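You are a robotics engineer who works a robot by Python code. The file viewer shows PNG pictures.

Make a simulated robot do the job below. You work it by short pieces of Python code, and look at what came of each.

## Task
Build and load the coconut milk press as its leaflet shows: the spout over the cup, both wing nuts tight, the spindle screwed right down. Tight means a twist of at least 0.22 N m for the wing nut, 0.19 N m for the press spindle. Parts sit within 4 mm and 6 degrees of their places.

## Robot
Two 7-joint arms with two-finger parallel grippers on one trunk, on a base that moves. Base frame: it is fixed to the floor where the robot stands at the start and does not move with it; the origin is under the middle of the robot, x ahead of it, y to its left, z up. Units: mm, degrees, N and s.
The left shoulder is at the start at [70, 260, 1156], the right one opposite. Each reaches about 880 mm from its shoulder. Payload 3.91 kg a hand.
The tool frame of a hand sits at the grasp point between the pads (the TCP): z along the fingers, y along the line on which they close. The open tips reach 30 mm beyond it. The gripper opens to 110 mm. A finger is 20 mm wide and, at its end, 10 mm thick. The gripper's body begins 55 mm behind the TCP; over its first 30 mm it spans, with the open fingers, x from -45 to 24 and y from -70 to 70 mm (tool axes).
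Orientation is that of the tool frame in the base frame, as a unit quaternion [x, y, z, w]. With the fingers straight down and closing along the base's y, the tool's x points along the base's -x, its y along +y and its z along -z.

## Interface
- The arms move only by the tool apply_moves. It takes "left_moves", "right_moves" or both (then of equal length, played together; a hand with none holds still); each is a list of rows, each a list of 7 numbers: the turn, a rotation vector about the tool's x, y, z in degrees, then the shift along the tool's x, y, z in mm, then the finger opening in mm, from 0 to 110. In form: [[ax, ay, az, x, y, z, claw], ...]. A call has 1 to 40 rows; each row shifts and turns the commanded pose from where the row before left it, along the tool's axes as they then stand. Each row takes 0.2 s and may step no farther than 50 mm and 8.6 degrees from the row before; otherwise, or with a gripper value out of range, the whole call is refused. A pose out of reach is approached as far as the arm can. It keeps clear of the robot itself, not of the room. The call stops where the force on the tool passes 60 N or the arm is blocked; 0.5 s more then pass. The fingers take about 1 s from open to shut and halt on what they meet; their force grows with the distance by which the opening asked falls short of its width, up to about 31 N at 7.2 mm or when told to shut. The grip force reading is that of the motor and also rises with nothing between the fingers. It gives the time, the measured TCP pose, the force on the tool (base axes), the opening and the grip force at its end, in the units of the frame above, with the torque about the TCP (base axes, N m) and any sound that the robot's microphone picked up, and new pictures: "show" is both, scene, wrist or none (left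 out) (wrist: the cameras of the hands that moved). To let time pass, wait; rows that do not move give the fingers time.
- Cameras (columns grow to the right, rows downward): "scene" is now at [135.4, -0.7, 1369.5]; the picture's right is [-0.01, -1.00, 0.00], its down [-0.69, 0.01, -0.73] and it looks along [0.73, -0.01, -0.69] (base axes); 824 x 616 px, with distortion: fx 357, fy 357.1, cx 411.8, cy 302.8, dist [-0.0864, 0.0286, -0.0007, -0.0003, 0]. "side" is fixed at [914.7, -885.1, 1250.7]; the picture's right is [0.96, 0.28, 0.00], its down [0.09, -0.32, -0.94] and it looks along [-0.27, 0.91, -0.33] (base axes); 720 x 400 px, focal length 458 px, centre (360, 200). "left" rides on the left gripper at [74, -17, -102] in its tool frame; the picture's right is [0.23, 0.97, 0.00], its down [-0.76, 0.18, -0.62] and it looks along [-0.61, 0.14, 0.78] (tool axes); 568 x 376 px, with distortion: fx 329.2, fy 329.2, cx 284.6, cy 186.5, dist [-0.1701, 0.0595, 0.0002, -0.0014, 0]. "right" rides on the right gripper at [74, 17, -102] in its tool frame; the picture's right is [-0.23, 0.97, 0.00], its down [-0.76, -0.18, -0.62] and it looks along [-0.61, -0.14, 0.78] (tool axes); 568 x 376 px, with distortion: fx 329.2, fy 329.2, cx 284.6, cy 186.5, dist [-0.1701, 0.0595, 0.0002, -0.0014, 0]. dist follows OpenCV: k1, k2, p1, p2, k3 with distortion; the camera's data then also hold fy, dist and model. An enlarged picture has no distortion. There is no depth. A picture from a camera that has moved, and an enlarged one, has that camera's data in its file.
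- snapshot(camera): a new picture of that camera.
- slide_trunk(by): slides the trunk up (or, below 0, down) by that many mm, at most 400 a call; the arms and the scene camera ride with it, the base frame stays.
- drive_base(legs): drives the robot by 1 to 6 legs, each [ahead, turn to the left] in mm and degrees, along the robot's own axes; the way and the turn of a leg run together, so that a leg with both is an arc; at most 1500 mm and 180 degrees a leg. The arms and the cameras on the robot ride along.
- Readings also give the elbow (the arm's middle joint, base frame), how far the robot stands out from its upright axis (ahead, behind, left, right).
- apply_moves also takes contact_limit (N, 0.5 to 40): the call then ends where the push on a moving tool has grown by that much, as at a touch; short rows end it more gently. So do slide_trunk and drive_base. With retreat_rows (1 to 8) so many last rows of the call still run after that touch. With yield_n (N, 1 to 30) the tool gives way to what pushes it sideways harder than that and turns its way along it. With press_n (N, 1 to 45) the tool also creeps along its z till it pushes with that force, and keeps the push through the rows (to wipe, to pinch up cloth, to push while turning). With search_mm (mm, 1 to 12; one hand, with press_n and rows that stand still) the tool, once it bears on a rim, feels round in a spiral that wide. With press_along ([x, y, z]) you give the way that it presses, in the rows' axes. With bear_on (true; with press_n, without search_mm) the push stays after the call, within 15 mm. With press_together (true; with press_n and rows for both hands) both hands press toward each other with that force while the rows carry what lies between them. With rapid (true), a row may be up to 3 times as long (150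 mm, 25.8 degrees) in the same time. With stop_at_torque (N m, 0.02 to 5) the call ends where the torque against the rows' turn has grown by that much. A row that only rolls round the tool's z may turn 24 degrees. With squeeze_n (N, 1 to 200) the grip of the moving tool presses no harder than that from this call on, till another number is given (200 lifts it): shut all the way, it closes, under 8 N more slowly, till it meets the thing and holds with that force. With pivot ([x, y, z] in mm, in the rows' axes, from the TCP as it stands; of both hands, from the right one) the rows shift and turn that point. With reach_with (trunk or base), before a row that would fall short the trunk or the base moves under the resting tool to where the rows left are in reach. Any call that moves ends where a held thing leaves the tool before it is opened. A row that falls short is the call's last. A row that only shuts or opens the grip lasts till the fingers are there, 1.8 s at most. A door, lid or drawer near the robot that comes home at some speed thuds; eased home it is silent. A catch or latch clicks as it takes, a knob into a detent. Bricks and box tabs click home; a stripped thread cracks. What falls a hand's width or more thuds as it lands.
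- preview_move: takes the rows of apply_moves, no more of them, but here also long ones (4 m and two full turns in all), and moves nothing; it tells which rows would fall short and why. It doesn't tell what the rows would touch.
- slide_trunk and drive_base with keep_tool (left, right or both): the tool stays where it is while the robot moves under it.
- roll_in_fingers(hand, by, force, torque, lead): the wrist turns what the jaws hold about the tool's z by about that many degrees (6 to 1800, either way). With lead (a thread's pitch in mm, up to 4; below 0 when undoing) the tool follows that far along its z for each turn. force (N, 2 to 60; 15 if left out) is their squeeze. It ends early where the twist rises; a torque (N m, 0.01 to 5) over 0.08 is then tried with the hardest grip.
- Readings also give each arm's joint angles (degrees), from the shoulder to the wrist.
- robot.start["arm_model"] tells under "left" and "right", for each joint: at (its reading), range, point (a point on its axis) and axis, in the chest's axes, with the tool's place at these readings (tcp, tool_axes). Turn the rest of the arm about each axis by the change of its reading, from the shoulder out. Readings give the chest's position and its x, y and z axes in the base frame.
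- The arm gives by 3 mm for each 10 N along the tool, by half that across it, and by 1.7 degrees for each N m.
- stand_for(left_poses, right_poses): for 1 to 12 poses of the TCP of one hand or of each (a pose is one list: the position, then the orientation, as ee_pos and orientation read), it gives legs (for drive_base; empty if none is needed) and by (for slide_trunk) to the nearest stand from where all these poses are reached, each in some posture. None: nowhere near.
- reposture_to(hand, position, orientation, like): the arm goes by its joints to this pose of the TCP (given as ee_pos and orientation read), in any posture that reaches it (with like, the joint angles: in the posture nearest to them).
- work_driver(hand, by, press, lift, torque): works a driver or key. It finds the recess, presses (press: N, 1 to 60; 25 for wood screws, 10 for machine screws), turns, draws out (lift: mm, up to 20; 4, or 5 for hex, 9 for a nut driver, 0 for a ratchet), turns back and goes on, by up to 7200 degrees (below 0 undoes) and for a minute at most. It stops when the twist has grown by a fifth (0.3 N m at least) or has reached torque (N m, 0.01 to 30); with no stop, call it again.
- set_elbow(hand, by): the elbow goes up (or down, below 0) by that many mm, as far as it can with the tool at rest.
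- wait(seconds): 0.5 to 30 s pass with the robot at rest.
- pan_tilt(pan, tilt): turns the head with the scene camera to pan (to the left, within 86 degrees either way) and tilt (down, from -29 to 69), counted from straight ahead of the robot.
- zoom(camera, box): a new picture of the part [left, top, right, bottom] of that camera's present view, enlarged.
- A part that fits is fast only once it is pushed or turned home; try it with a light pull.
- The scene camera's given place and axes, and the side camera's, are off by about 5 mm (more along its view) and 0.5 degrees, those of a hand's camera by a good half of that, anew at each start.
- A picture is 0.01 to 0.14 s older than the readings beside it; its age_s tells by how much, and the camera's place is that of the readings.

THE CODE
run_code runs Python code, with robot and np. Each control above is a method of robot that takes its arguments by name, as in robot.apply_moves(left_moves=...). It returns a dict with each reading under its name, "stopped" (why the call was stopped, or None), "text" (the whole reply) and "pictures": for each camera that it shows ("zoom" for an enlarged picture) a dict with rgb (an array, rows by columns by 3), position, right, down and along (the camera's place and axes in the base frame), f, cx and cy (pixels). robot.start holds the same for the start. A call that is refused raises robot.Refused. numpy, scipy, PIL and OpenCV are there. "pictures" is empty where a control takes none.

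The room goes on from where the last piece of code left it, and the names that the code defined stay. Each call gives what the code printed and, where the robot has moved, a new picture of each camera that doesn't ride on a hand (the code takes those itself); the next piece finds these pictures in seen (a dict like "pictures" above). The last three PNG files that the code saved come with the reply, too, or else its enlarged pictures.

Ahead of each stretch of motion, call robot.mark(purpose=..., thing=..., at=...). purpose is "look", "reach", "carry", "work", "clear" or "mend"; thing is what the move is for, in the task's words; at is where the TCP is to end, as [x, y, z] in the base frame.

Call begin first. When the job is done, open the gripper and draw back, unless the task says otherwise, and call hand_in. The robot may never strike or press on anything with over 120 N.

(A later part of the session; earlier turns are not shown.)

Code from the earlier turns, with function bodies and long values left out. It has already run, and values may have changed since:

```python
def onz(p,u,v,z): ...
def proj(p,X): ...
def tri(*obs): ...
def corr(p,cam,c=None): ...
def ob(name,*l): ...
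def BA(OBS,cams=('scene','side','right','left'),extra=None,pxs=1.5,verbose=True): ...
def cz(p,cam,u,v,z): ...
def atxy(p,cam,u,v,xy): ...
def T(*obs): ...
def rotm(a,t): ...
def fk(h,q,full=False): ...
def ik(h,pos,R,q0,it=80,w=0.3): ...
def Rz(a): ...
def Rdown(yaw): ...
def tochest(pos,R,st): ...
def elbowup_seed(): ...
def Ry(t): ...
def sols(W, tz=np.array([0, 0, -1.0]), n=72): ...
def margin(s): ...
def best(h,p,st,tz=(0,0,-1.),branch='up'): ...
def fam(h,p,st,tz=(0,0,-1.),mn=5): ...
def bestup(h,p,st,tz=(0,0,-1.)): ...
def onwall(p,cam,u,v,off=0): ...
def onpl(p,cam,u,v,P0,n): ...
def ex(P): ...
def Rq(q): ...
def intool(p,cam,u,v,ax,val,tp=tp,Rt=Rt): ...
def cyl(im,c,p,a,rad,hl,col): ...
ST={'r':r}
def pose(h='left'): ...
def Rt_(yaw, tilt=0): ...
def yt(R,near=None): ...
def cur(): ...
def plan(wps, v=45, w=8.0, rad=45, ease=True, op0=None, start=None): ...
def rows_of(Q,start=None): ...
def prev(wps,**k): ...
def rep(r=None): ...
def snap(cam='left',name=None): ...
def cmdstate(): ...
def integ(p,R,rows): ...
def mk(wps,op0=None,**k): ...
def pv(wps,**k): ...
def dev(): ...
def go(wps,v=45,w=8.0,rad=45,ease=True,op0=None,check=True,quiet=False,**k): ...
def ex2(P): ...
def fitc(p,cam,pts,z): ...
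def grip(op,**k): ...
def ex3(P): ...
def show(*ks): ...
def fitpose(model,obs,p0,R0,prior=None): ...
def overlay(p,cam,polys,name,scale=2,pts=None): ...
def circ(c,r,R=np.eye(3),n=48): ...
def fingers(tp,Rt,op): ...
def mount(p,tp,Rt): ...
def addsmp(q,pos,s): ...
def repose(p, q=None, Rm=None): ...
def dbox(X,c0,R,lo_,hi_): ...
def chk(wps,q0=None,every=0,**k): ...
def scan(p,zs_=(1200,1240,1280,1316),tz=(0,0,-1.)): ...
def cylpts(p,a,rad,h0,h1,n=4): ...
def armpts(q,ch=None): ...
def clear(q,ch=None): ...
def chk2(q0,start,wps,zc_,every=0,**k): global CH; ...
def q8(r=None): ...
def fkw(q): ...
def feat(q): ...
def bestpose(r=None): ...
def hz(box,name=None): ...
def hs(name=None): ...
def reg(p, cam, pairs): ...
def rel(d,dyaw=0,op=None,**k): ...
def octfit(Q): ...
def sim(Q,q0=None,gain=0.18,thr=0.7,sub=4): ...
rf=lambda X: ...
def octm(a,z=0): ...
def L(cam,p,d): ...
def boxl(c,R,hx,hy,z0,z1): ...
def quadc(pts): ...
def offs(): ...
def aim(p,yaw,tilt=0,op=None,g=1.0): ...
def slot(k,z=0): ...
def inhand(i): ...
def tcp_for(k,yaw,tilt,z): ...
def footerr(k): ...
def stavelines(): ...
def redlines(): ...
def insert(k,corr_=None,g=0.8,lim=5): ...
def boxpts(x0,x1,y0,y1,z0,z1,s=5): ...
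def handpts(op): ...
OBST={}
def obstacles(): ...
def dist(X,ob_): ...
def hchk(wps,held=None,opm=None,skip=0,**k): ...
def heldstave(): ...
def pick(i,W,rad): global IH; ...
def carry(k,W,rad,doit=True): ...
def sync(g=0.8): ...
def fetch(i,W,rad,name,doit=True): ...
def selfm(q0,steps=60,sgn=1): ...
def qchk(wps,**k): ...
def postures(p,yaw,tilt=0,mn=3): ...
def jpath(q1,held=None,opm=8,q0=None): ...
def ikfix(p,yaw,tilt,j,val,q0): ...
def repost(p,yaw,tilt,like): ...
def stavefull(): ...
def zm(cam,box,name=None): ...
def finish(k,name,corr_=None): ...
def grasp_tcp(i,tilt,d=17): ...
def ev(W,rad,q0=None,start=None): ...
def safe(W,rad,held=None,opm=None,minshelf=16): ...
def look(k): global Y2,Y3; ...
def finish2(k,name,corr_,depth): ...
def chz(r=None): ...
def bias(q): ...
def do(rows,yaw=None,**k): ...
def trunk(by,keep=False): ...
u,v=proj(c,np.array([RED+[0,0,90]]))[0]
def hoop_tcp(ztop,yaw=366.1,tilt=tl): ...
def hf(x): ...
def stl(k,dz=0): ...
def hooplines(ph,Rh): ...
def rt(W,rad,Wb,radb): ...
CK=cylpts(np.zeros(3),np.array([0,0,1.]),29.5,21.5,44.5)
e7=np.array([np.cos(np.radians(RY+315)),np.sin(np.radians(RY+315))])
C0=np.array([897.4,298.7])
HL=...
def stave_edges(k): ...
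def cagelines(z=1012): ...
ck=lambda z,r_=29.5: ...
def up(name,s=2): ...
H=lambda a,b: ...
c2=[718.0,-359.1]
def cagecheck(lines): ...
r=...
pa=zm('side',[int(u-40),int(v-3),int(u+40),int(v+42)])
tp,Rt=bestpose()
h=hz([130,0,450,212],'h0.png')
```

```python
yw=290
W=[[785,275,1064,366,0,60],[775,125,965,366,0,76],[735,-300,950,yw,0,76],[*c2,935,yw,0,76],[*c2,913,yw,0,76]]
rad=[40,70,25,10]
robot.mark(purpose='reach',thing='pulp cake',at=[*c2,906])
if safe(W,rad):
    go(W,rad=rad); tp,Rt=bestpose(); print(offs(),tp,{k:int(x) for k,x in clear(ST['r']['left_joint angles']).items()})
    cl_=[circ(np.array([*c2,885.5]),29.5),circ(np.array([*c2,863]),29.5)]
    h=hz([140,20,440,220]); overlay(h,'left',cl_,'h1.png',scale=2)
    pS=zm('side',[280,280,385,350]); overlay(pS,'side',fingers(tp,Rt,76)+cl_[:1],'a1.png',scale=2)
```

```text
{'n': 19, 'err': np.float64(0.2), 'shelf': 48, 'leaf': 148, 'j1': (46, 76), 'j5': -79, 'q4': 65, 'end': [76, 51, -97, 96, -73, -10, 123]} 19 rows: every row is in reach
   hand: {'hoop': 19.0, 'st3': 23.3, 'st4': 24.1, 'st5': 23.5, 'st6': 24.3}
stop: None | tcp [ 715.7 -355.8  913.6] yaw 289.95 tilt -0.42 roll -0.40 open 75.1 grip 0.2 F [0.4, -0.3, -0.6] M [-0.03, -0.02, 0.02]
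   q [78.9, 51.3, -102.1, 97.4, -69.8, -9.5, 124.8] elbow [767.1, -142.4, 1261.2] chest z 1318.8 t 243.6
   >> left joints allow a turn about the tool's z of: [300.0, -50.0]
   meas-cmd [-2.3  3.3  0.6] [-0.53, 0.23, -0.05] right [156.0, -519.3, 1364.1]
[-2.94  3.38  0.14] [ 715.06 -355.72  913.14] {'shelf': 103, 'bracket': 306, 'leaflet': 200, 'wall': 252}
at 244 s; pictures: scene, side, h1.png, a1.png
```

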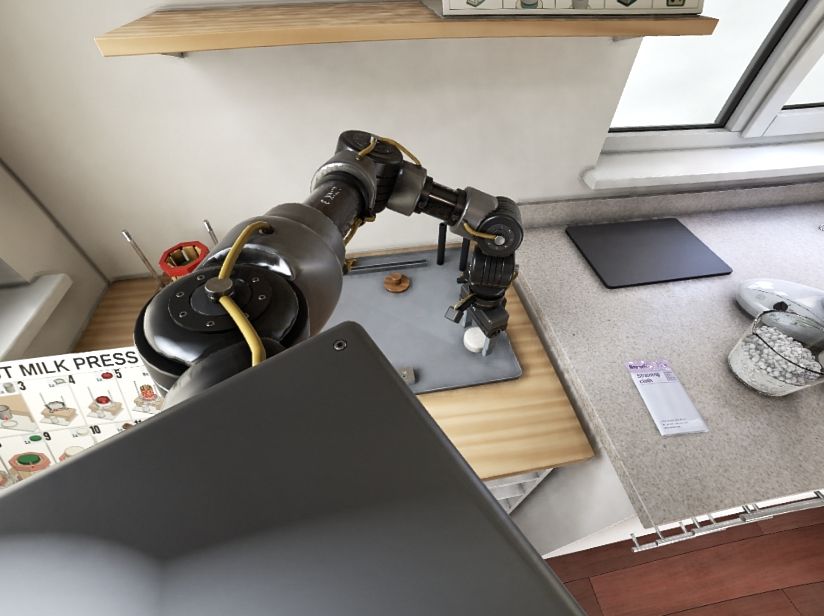

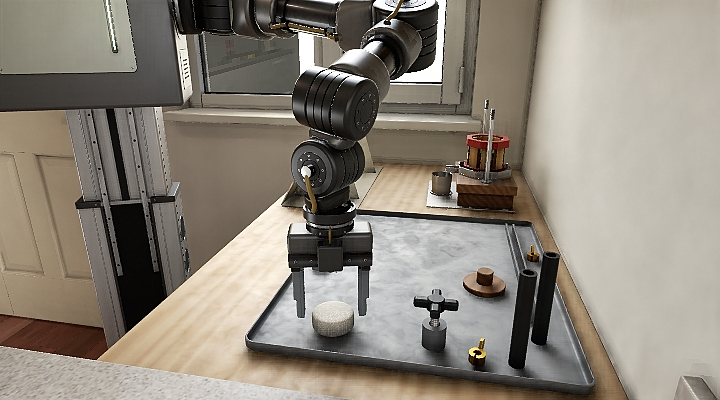

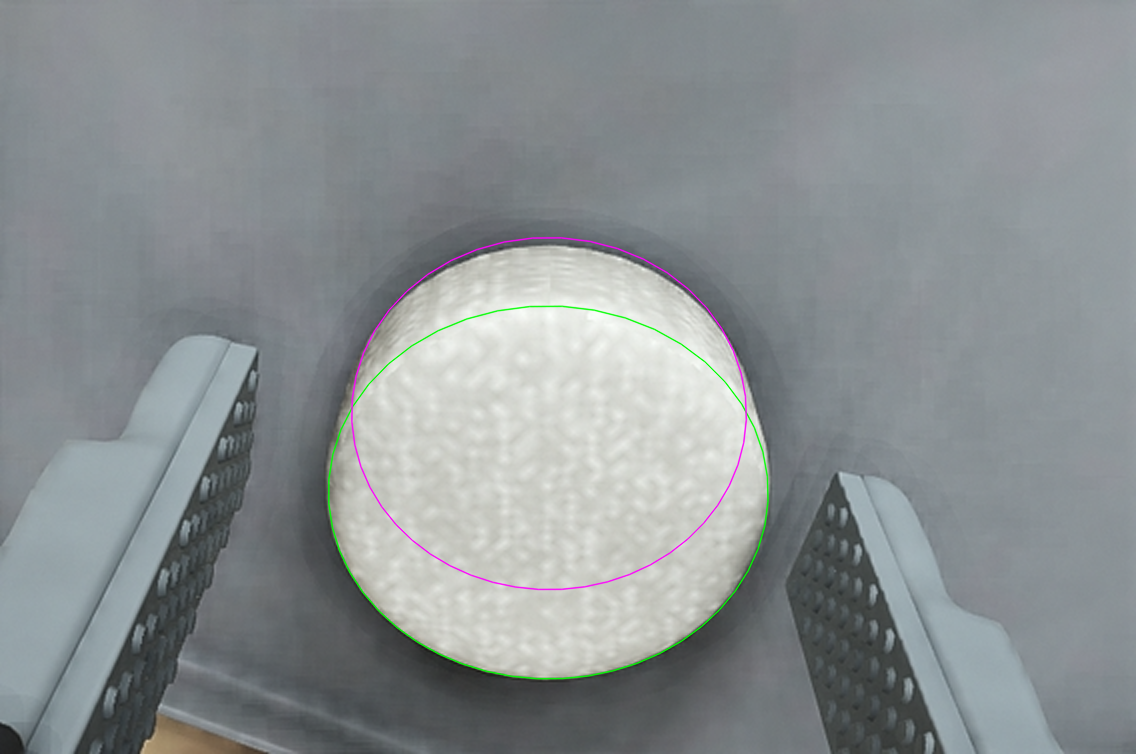

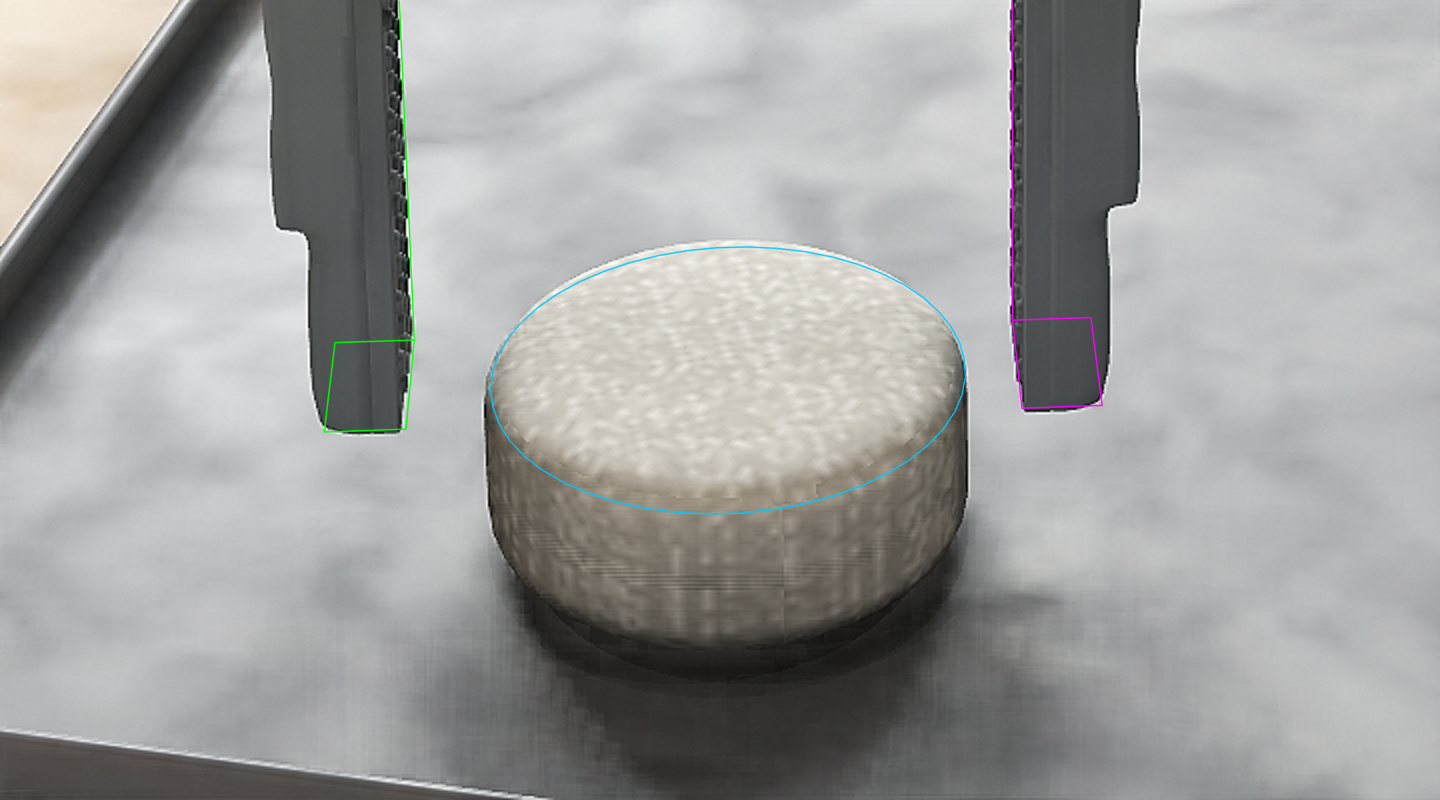

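```python
go([rel([2.3,-2.7,-6.0],op=69)],quiet=True)
grip(0,squeeze_n=18); tp,Rt=bestpose(); print(tp)
h=hz([140,20,440,220]); overlay(h,'left',[circ(tp+Rt@[0,0,tp[2]-z],29.5) for z in (885.5,863)],'h1.png',scale=2)
pS=zm('side',[280,280,385,350]); overlay(pS,'side',fingers(tp,Rt,59)+cl_[:1],'a1.png',scale=2)
```

```text
stop: None | tcp [ 716.  -358.8  906.9] yaw 289.95 tilt -0.42 roll -0.40 open 58.4 grip 16.3 F [-0.6, -0.5, 0.0] M [0.02, 0.0, 0.01]
   q [78.2, 50.8, -102.1, 95.8, -69.1, -9.5, 123.7] elbow [766.7, -141.6, 1259.9] chest z 1318.8 t 245.4
   >> left joints allow a turn about the tool's z of: [300.0, -50.0]
[ 717.26 -358.44  906.98]
at 245 s; pictures: scene, side, h1.png, a1.png
```

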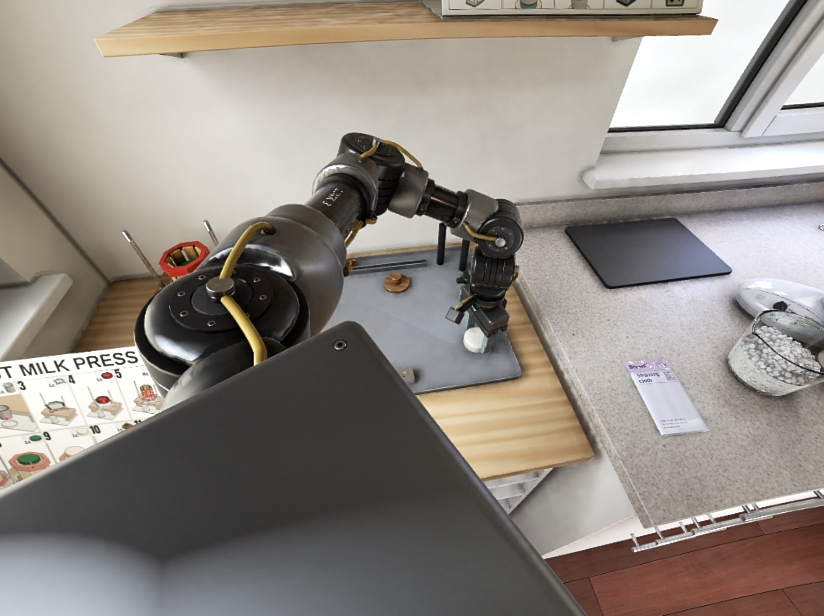

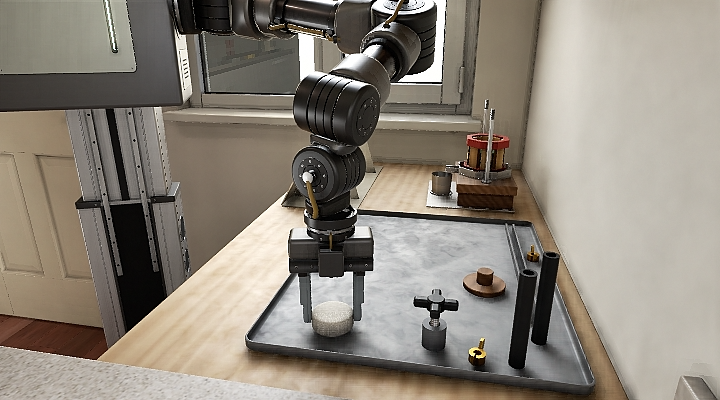

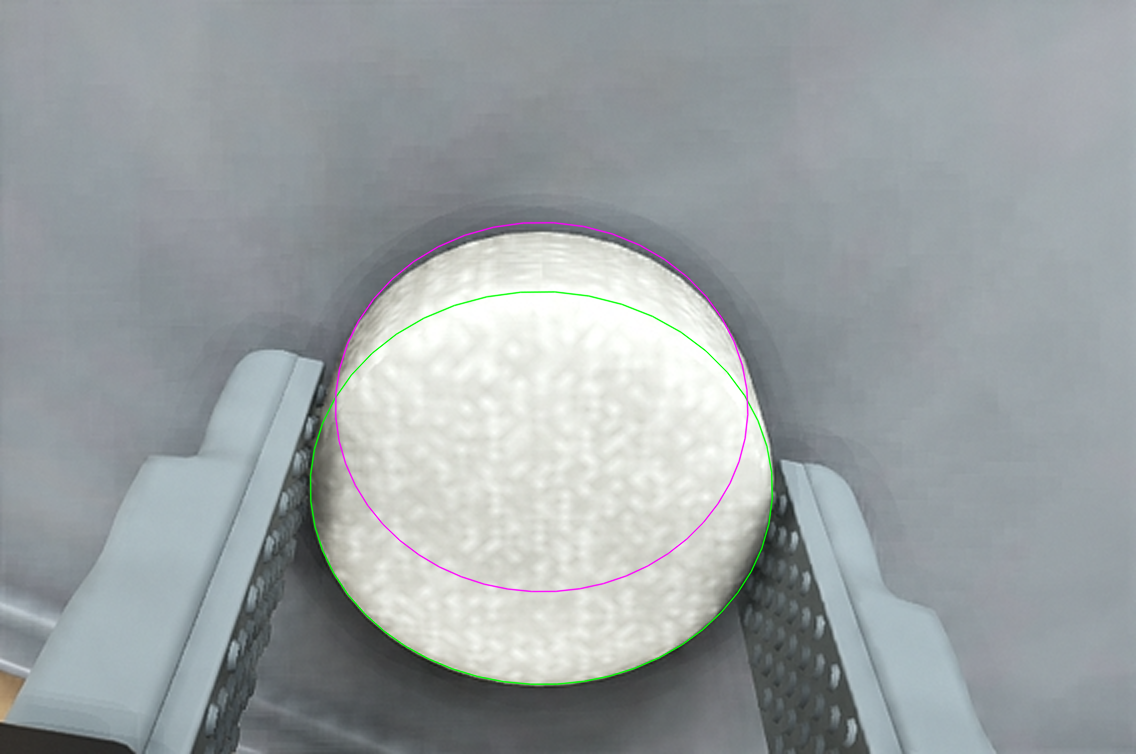

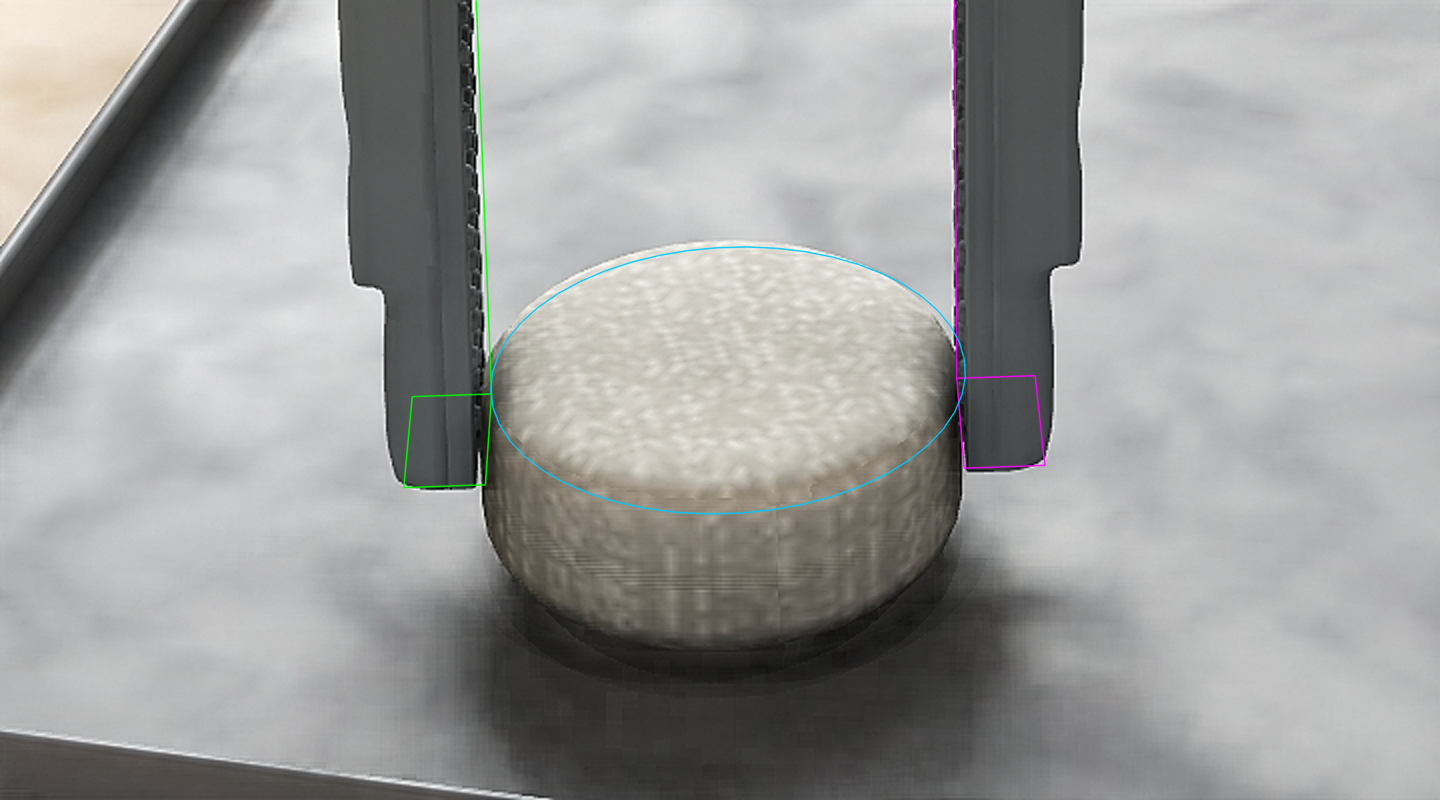

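```python
t=C0+2.3*e7
W=[[720,-354,945,290,0,0],[785,130,975,366,0,0],[785,280,1080,366,0,0],[*t,1078,366,0,0],[*t,1070,366,0,0]]
rad=[20,70,40,8]
robot.mark(purpose='carry',thing='pulp cake',at=[897,299,1050])
if safe(W,rad,held=CK,opm=59):
    r=go(W,rad=rad,v=36,w=7); tp,Rt=bestpose(); print(t,offs(),tp,{k:int(x) for k,x in clear(ST['r']['left_joint angles']).items()})
    cagecheck([circ(tp+Rt@[0,0,z],29.5) for z in (21.5,44)])
```

```text
{'n': 20, 'err': np.float64(0.2), 'shelf': 35, 'leaf': 143, 'j1': (47, 86), 'j5': -72, 'q4': 50, 'end': [47, 111, -94, 51, -62, 38, 105]} 20 rows: every row is in reach
   hand: {'hoop': 23.0, 'held-hoop': 8.5, 'held-st0': 13.2, 'held-st1': 13.9, 'held-st2': 14.7, 'held-st3': 15.2, 'held-st4': 14.8, 'held-st5': 14.1, 'held-st6': 13.3, 'held-st7': 13.1}
stop: None | tcp [ 898.1  301.4 1066.5] yaw 365.50 tilt 0.13 roll -0.22 open 58.4 grip 17.0 F [-0.2, 0.5, -0.8] M [0.03, -0.01, 0.01]
   q [50.9, 109.1, -93.8, 45.5, -66.8, 37.1, 98.9] elbow [680.2, 188.1, 1372.0] chest z 1315.8 t 250.7
   >> left joints allow a turn about the tool's z of: [360.0, -90.0]
   meas-cmd [-1.09  4.14 -3.5 ] [-0.23, 0.1, -0.5] right [157.1, -520.0, 1364.2]
[899.19 297.26] [ 0.4   3.63 -3.01] [ 899.59  300.88 1066.99] {'shelf': 39, 'bracket': 59, 'leaflet': 172, 'wall': 79}
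at 251 s; pictures: scene, side, h1.png, a1.png
```

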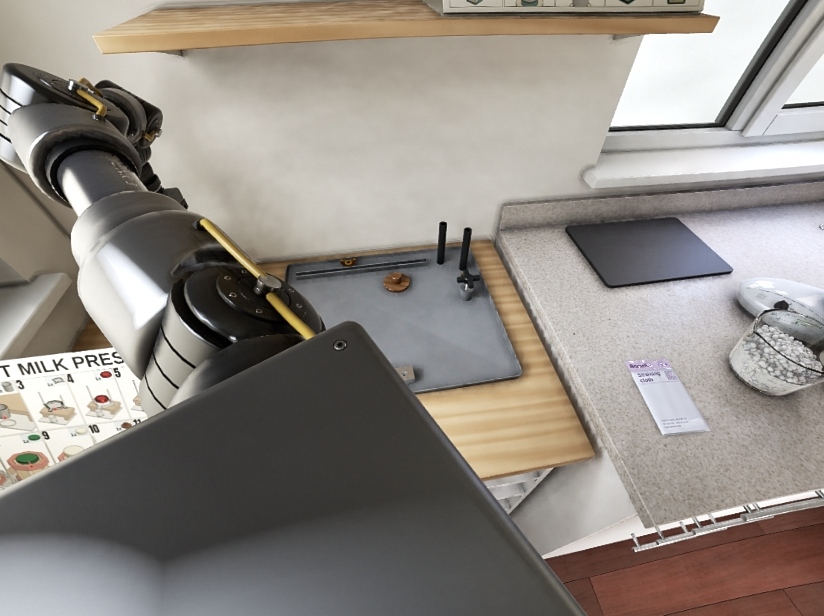

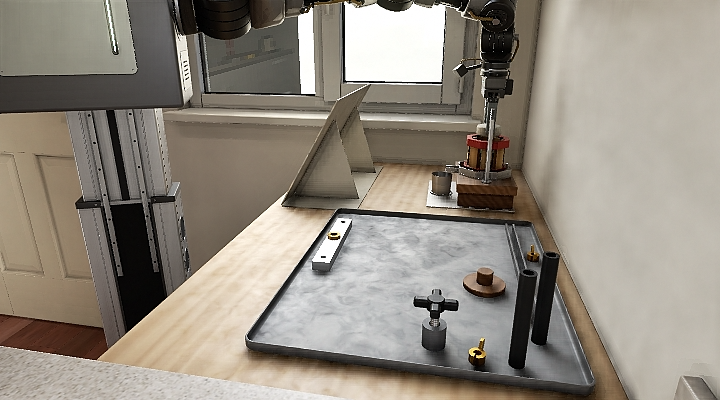

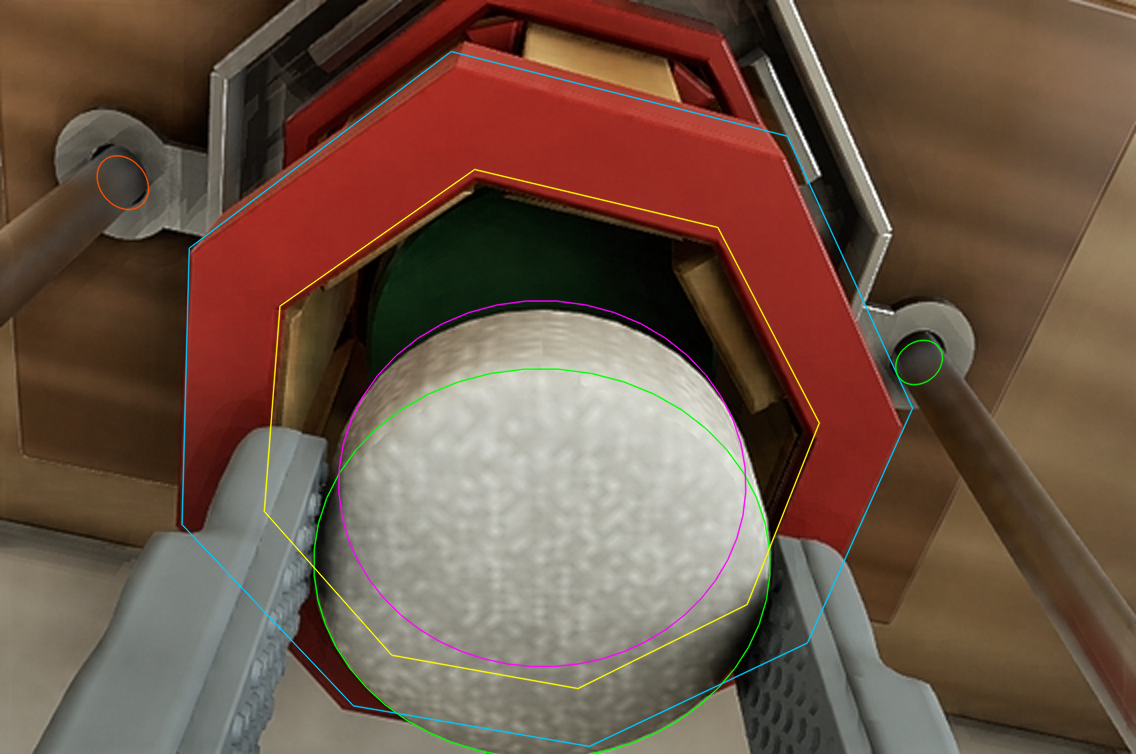

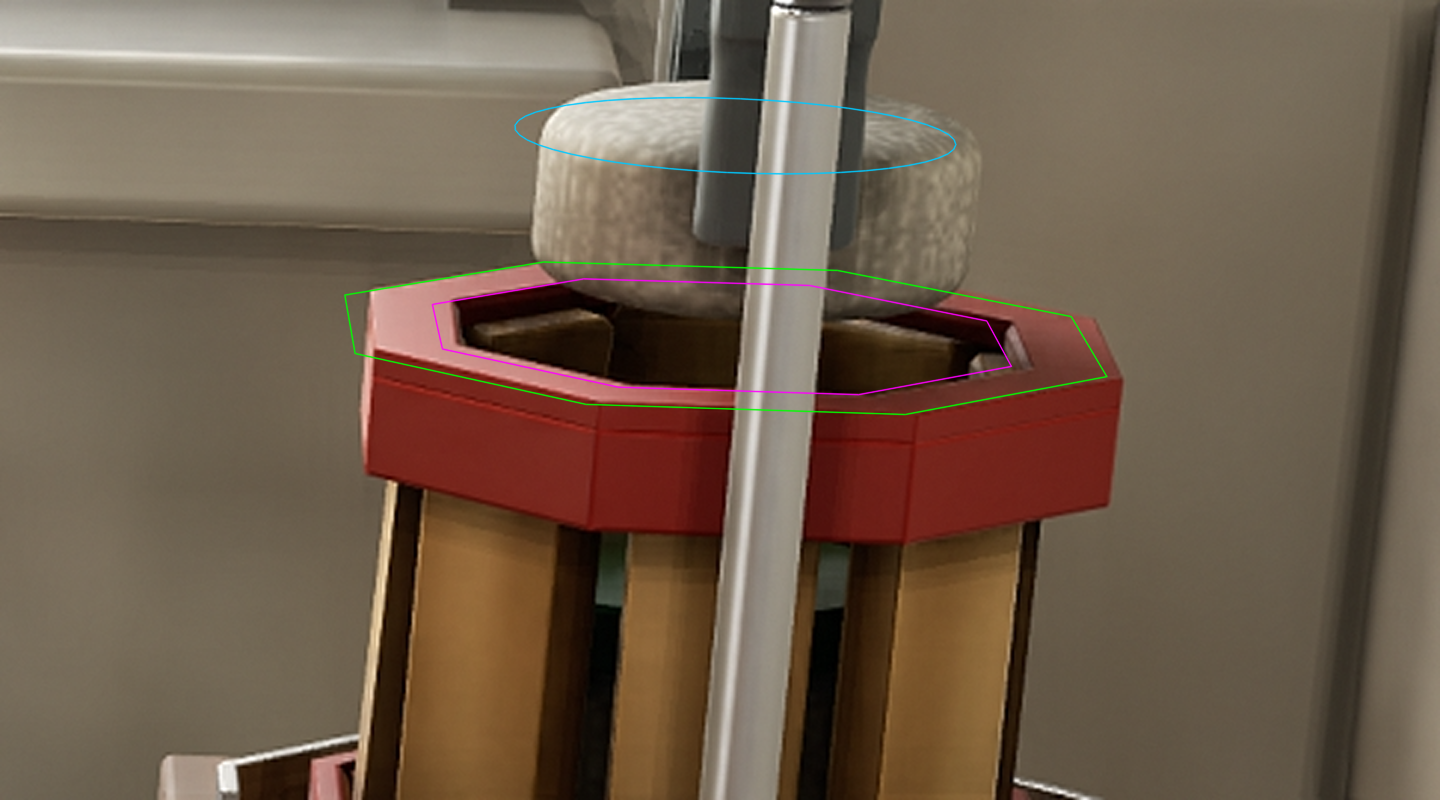

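```python
r=go([rel([-0.8,-3.0,-3]),rel([-0.8,-3.0,-16])],v=5,ease=False,rad=1,contact_limit=3)
tp,Rt=bestpose(); print(offs(),tp)
cagecheck([circ(tp+Rt@[0,0,z],29.5) for z in (21.5,44)])
```

```text
stop: None | tcp [ 898.5  298.4 1049.7] yaw 365.50 tilt 0.13 roll -0.22 open 58.4 grip 17.1 F [-0.5, 0.1, -0.5] M [0.0, -0.02, -0.02]
   q [54.9, 108.8, -97.2, 47.0, -65.2, 35.2, 100.6] elbow [676.9, 188.2, 1367.0] chest z 1315.8 t 252.0
   >> left joints allow a turn about the tool's z of: [360.0, -90.0]
   meas-cmd [ 0.11  4.14 -4.3 ] [-0.23, 0.1, -0.5] right [157.0, -520.3, 1364.1]
[ 0.58  3.44 -3.61] [ 898.97  297.69 1050.39]
at 252 s; pictures: scene, side, h1.png, a1.png
```

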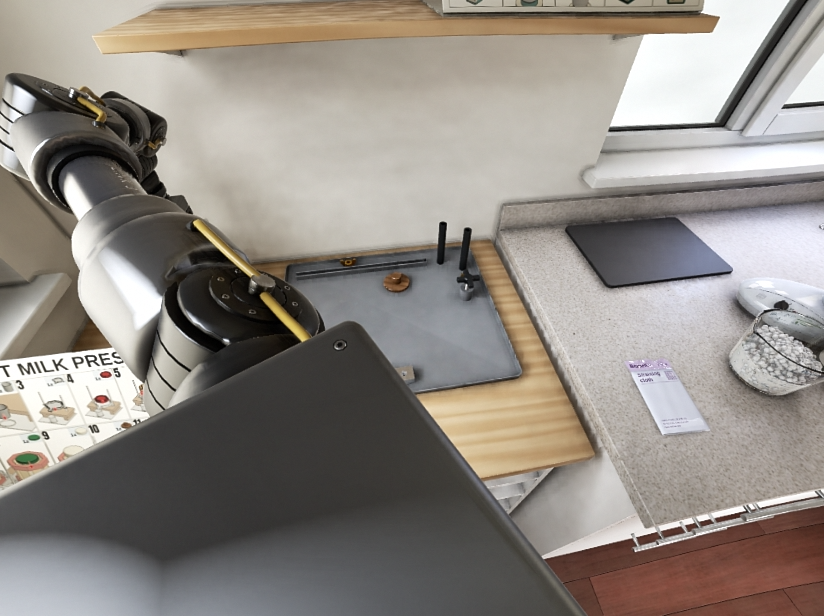

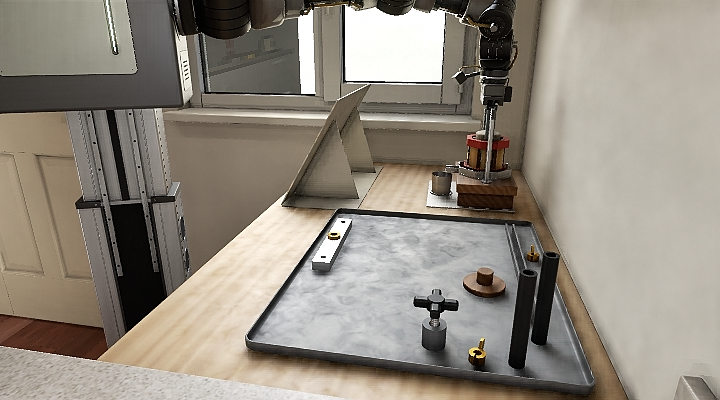

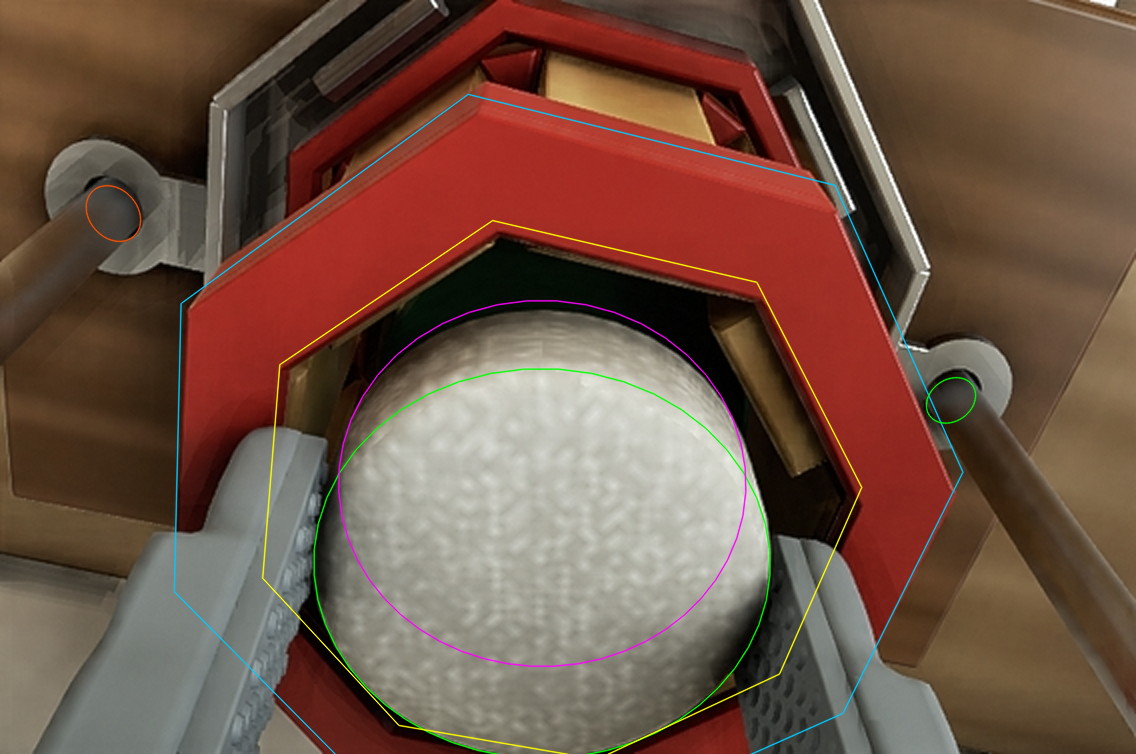

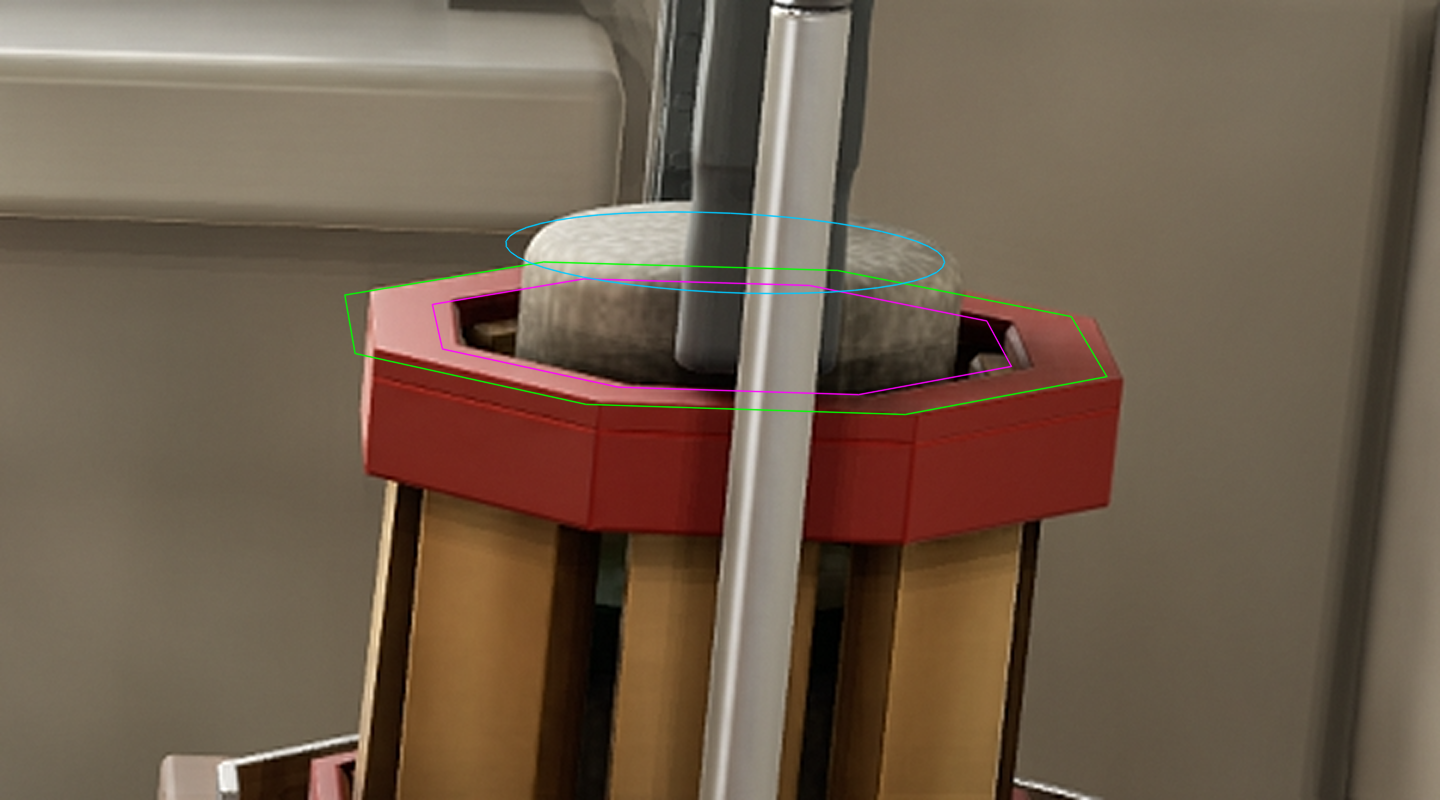

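```python
robot.mark(purpose='mend',thing='leaning staves',at=[891,300.5,1050.5])
r=go([rel([-7.8,3.0,0])],v=2.8,ease=False,rad=1,contact_limit=3)
print(bestpose()[0])
pa=zm('side',[int(u-40),int(v-10),int(u+40),int(v+35)]); overlay(pa,'side',HL+[circ(np.array([*C0,1029]),30)],'a0.png',scale=2)
robot.mark(purpose='carry',thing='pulp cake',at=[897,299,1050.5])
r=go([rel([5.8,-1.9,0.3])],v=7,ease=False,rad=1)
tp,Rt=bestpose(); print(offs(),tp)
cagecheck([circ(tp+Rt@[0,0,z],29.5) for z in (21.5,44)])
```

```text
stop: None | tcp [ 891.   300.7 1049.5] yaw 365.50 tilt 0.13 roll -0.22 open 58.4 grip 16.7 F [0.8, 0.0, 0.1] M [-0.01, 0.0, -0.04]
   q [56.6, 110.5, -98.0, 49.5, -65.1, 33.8, 100.9] elbow [670.0, 199.0, 1370.3] chest z 1315.8 t 253.0
   >> left joints allow a turn about the tool's z of: [360.0, -90.0]
   meas-cmd [ 0.41  3.44 -4.5 ] [-0.23, 0.1, -0.5] right [157.1, -520.4, 1364.1]
[ 890.95  301.29 1050.16]
stop: None | tcp [ 896.9  298.5 1049.6] yaw 365.50 tilt 0.13 roll -0.22 open 58.4 grip 17.1 F [0.3, 1.6, -0.9] M [0.02, 0.01, 0.01]
   q [55.1, 109.1, -97.4, 47.4, -65.2, 35.1, 100.5] elbow [675.6, 194.6, 1367.7] chest z 1315.8 t 253.8
   >> left joints allow a turn about the tool's z of: [360.0, -90.0]
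   meas-cmd [ 0.51  3.14 -4.7 ] [-0.23, 0.1, -0.5] right [157.1, -520.3, 1364.1]
[ 0.68  3.37 -3.81] [ 897.07  298.72 1050.49]
at 254 s; pictures: scene, side, a0.png, h1.png, a1.png
```

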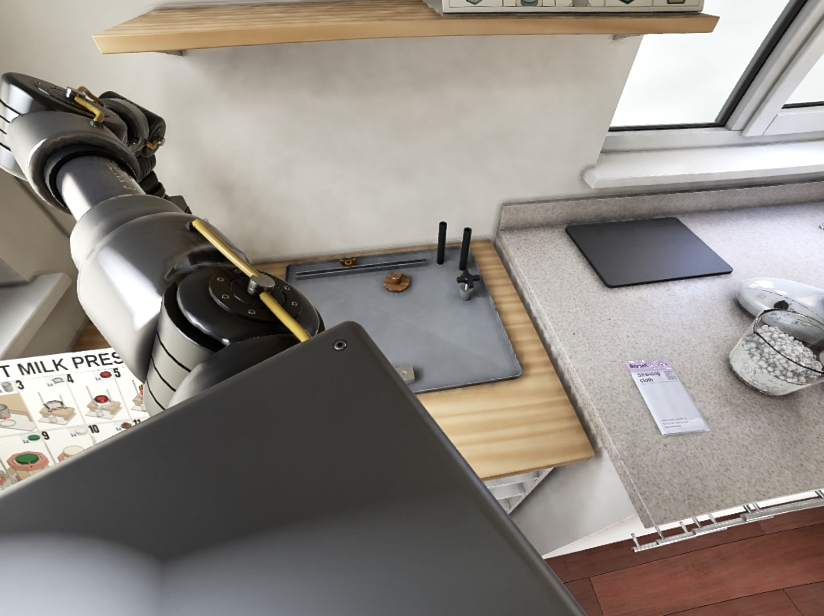

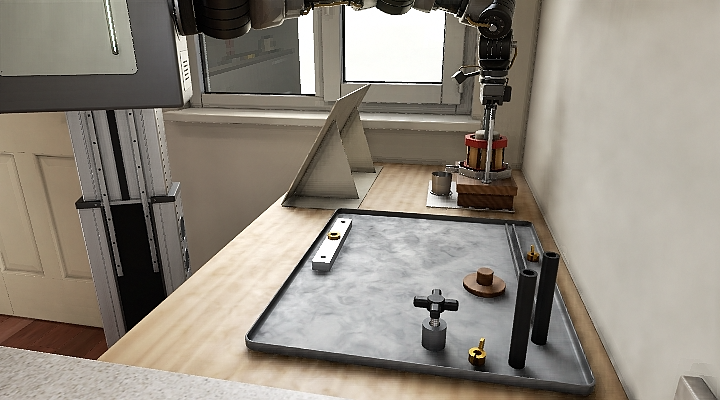

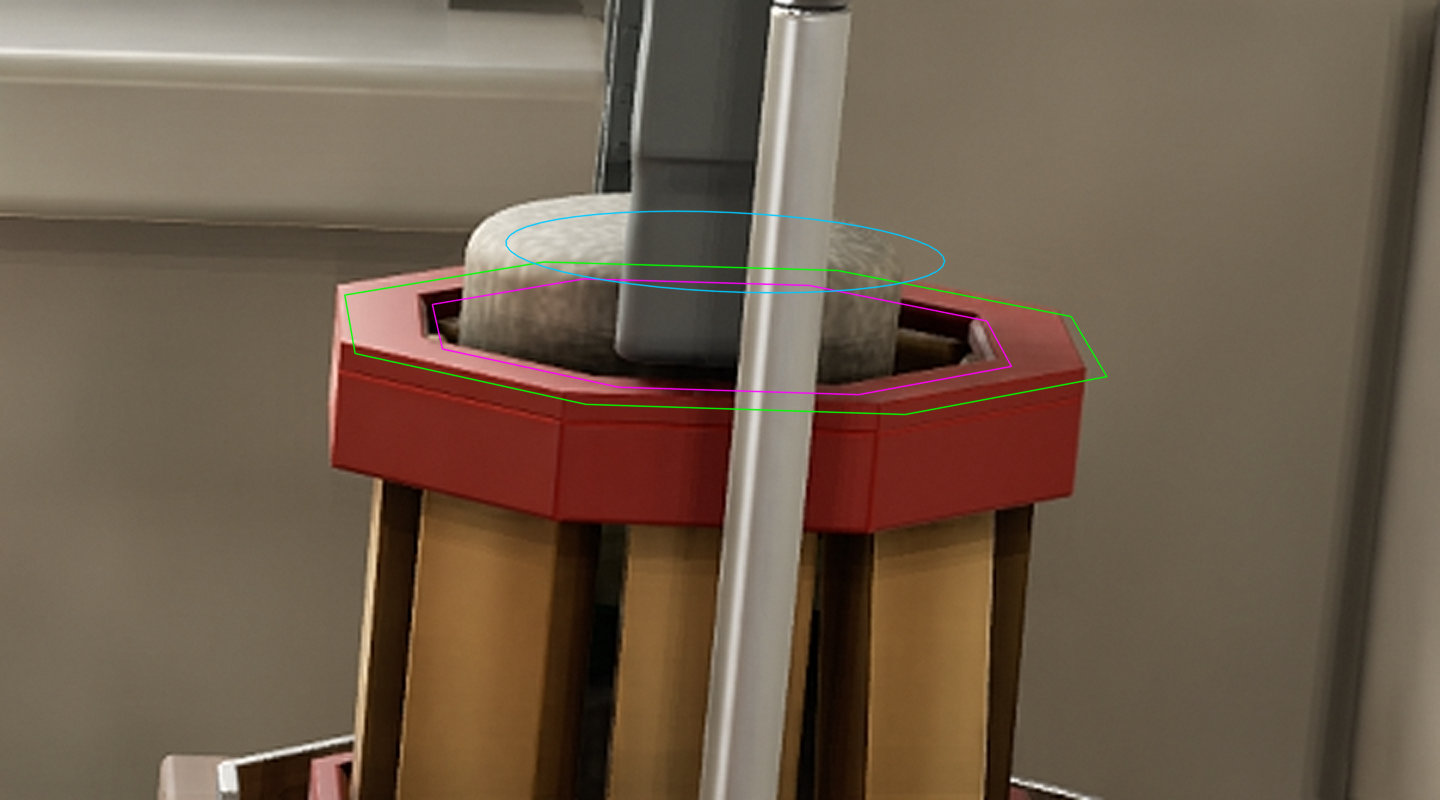

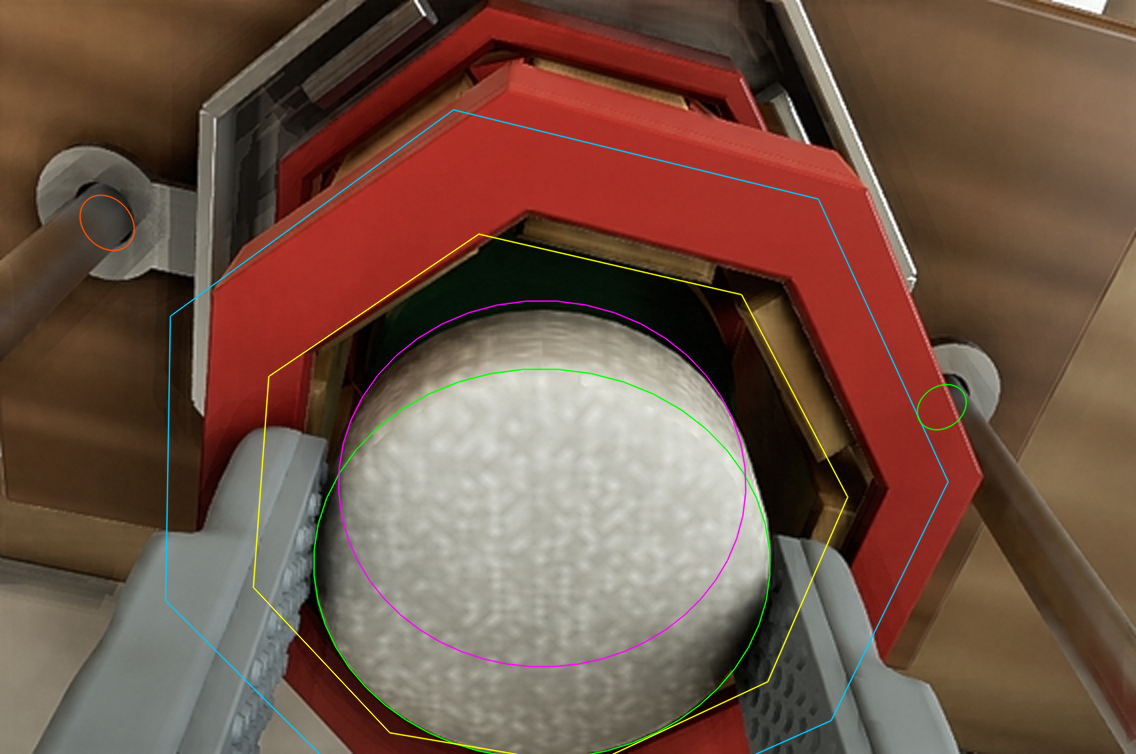

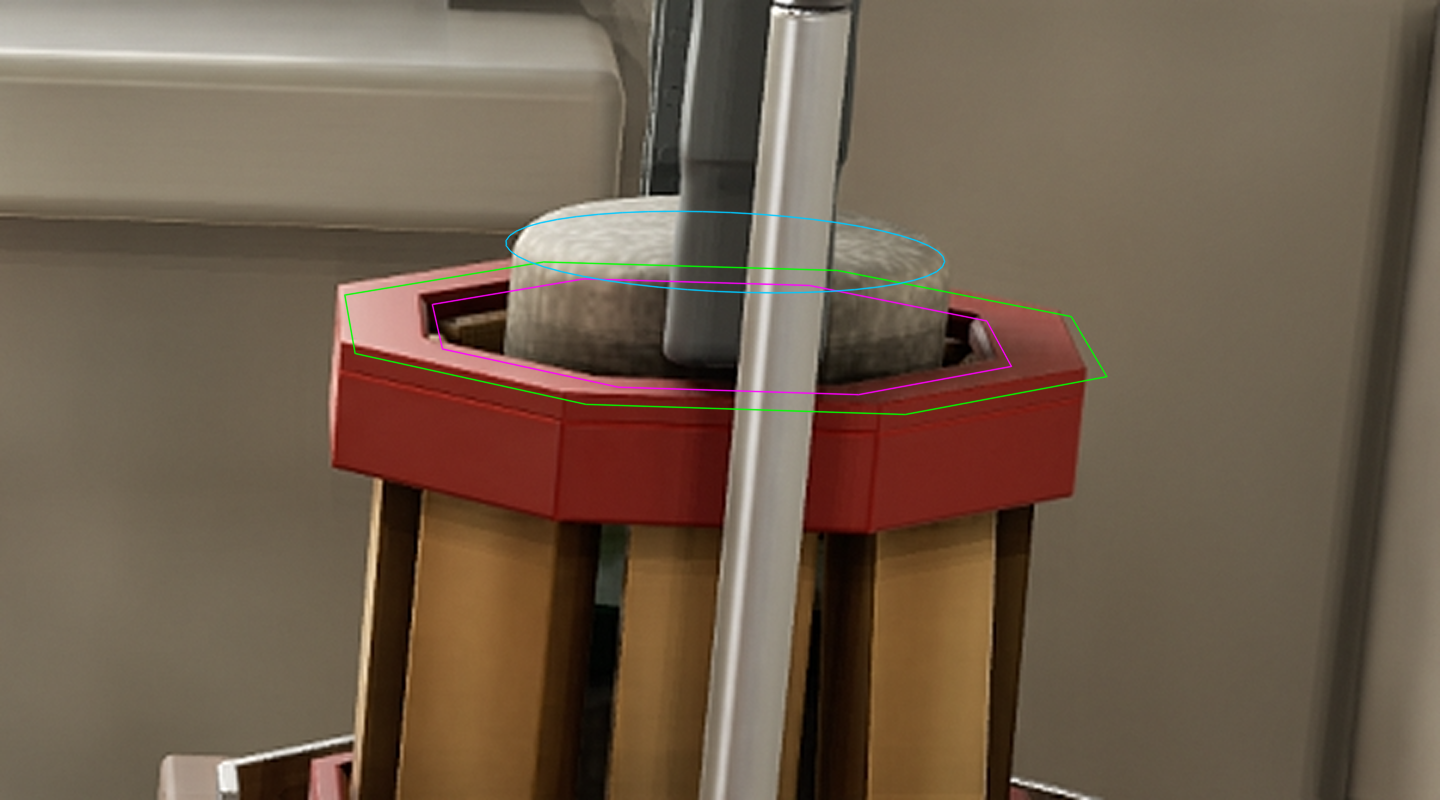

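```python
robot.mark(purpose='clear',thing='pulp cake',at=[897,299,1050.5])
grip(68); tp,Rt=bestpose(); print(tp)
h=hz([130,0,450,212],'h0.png'); overlay(h,'left',ck(1002,30)+HL+cagelines(1012),'h1.png',scale=2)
pa=zm('side',[int(u-40),int(v-3),int(u+40),int(v+42)]); overlay(pa,'side',stave_edges(7)+HL,'a1.png',scale=2)
print(ev([rel([0,0,0],dyaw=45.5),rel([0,0,-16],dyaw=45.5)],5),pv([rel([0,0,0],dyaw=45.5)]))
```

```text
stop: None | tcp [ 896.7  298.7 1049.7] yaw 365.50 tilt 0.13 roll -0.22 open 67.5 grip 0.0 F [-0.1, -0.4, -0.2] M [-0.02, -0.02, -0.01]
   q [55.2, 109.1, -97.5, 47.3, -65.2, 35.2, 100.5] elbow [675.6, 194.6, 1367.7] chest z 1315.9 t 254.6
   >> left joints allow a turn about the tool's z of: [360.0, -90.0]
[ 897.    298.96 1050.48]
{'n': 8, 'err': np.float64(0.0), 'shelf': 49, 'leaf': 162, 'j1': (55, 62), 'j5': -69, 'q4': 46, 'end': [62, 109, -100, 47, -68, 31, 145]} 7 rows: every row is in reach
at 255 s; pictures: scene, side, h0.png, h1.png, a1.png
```

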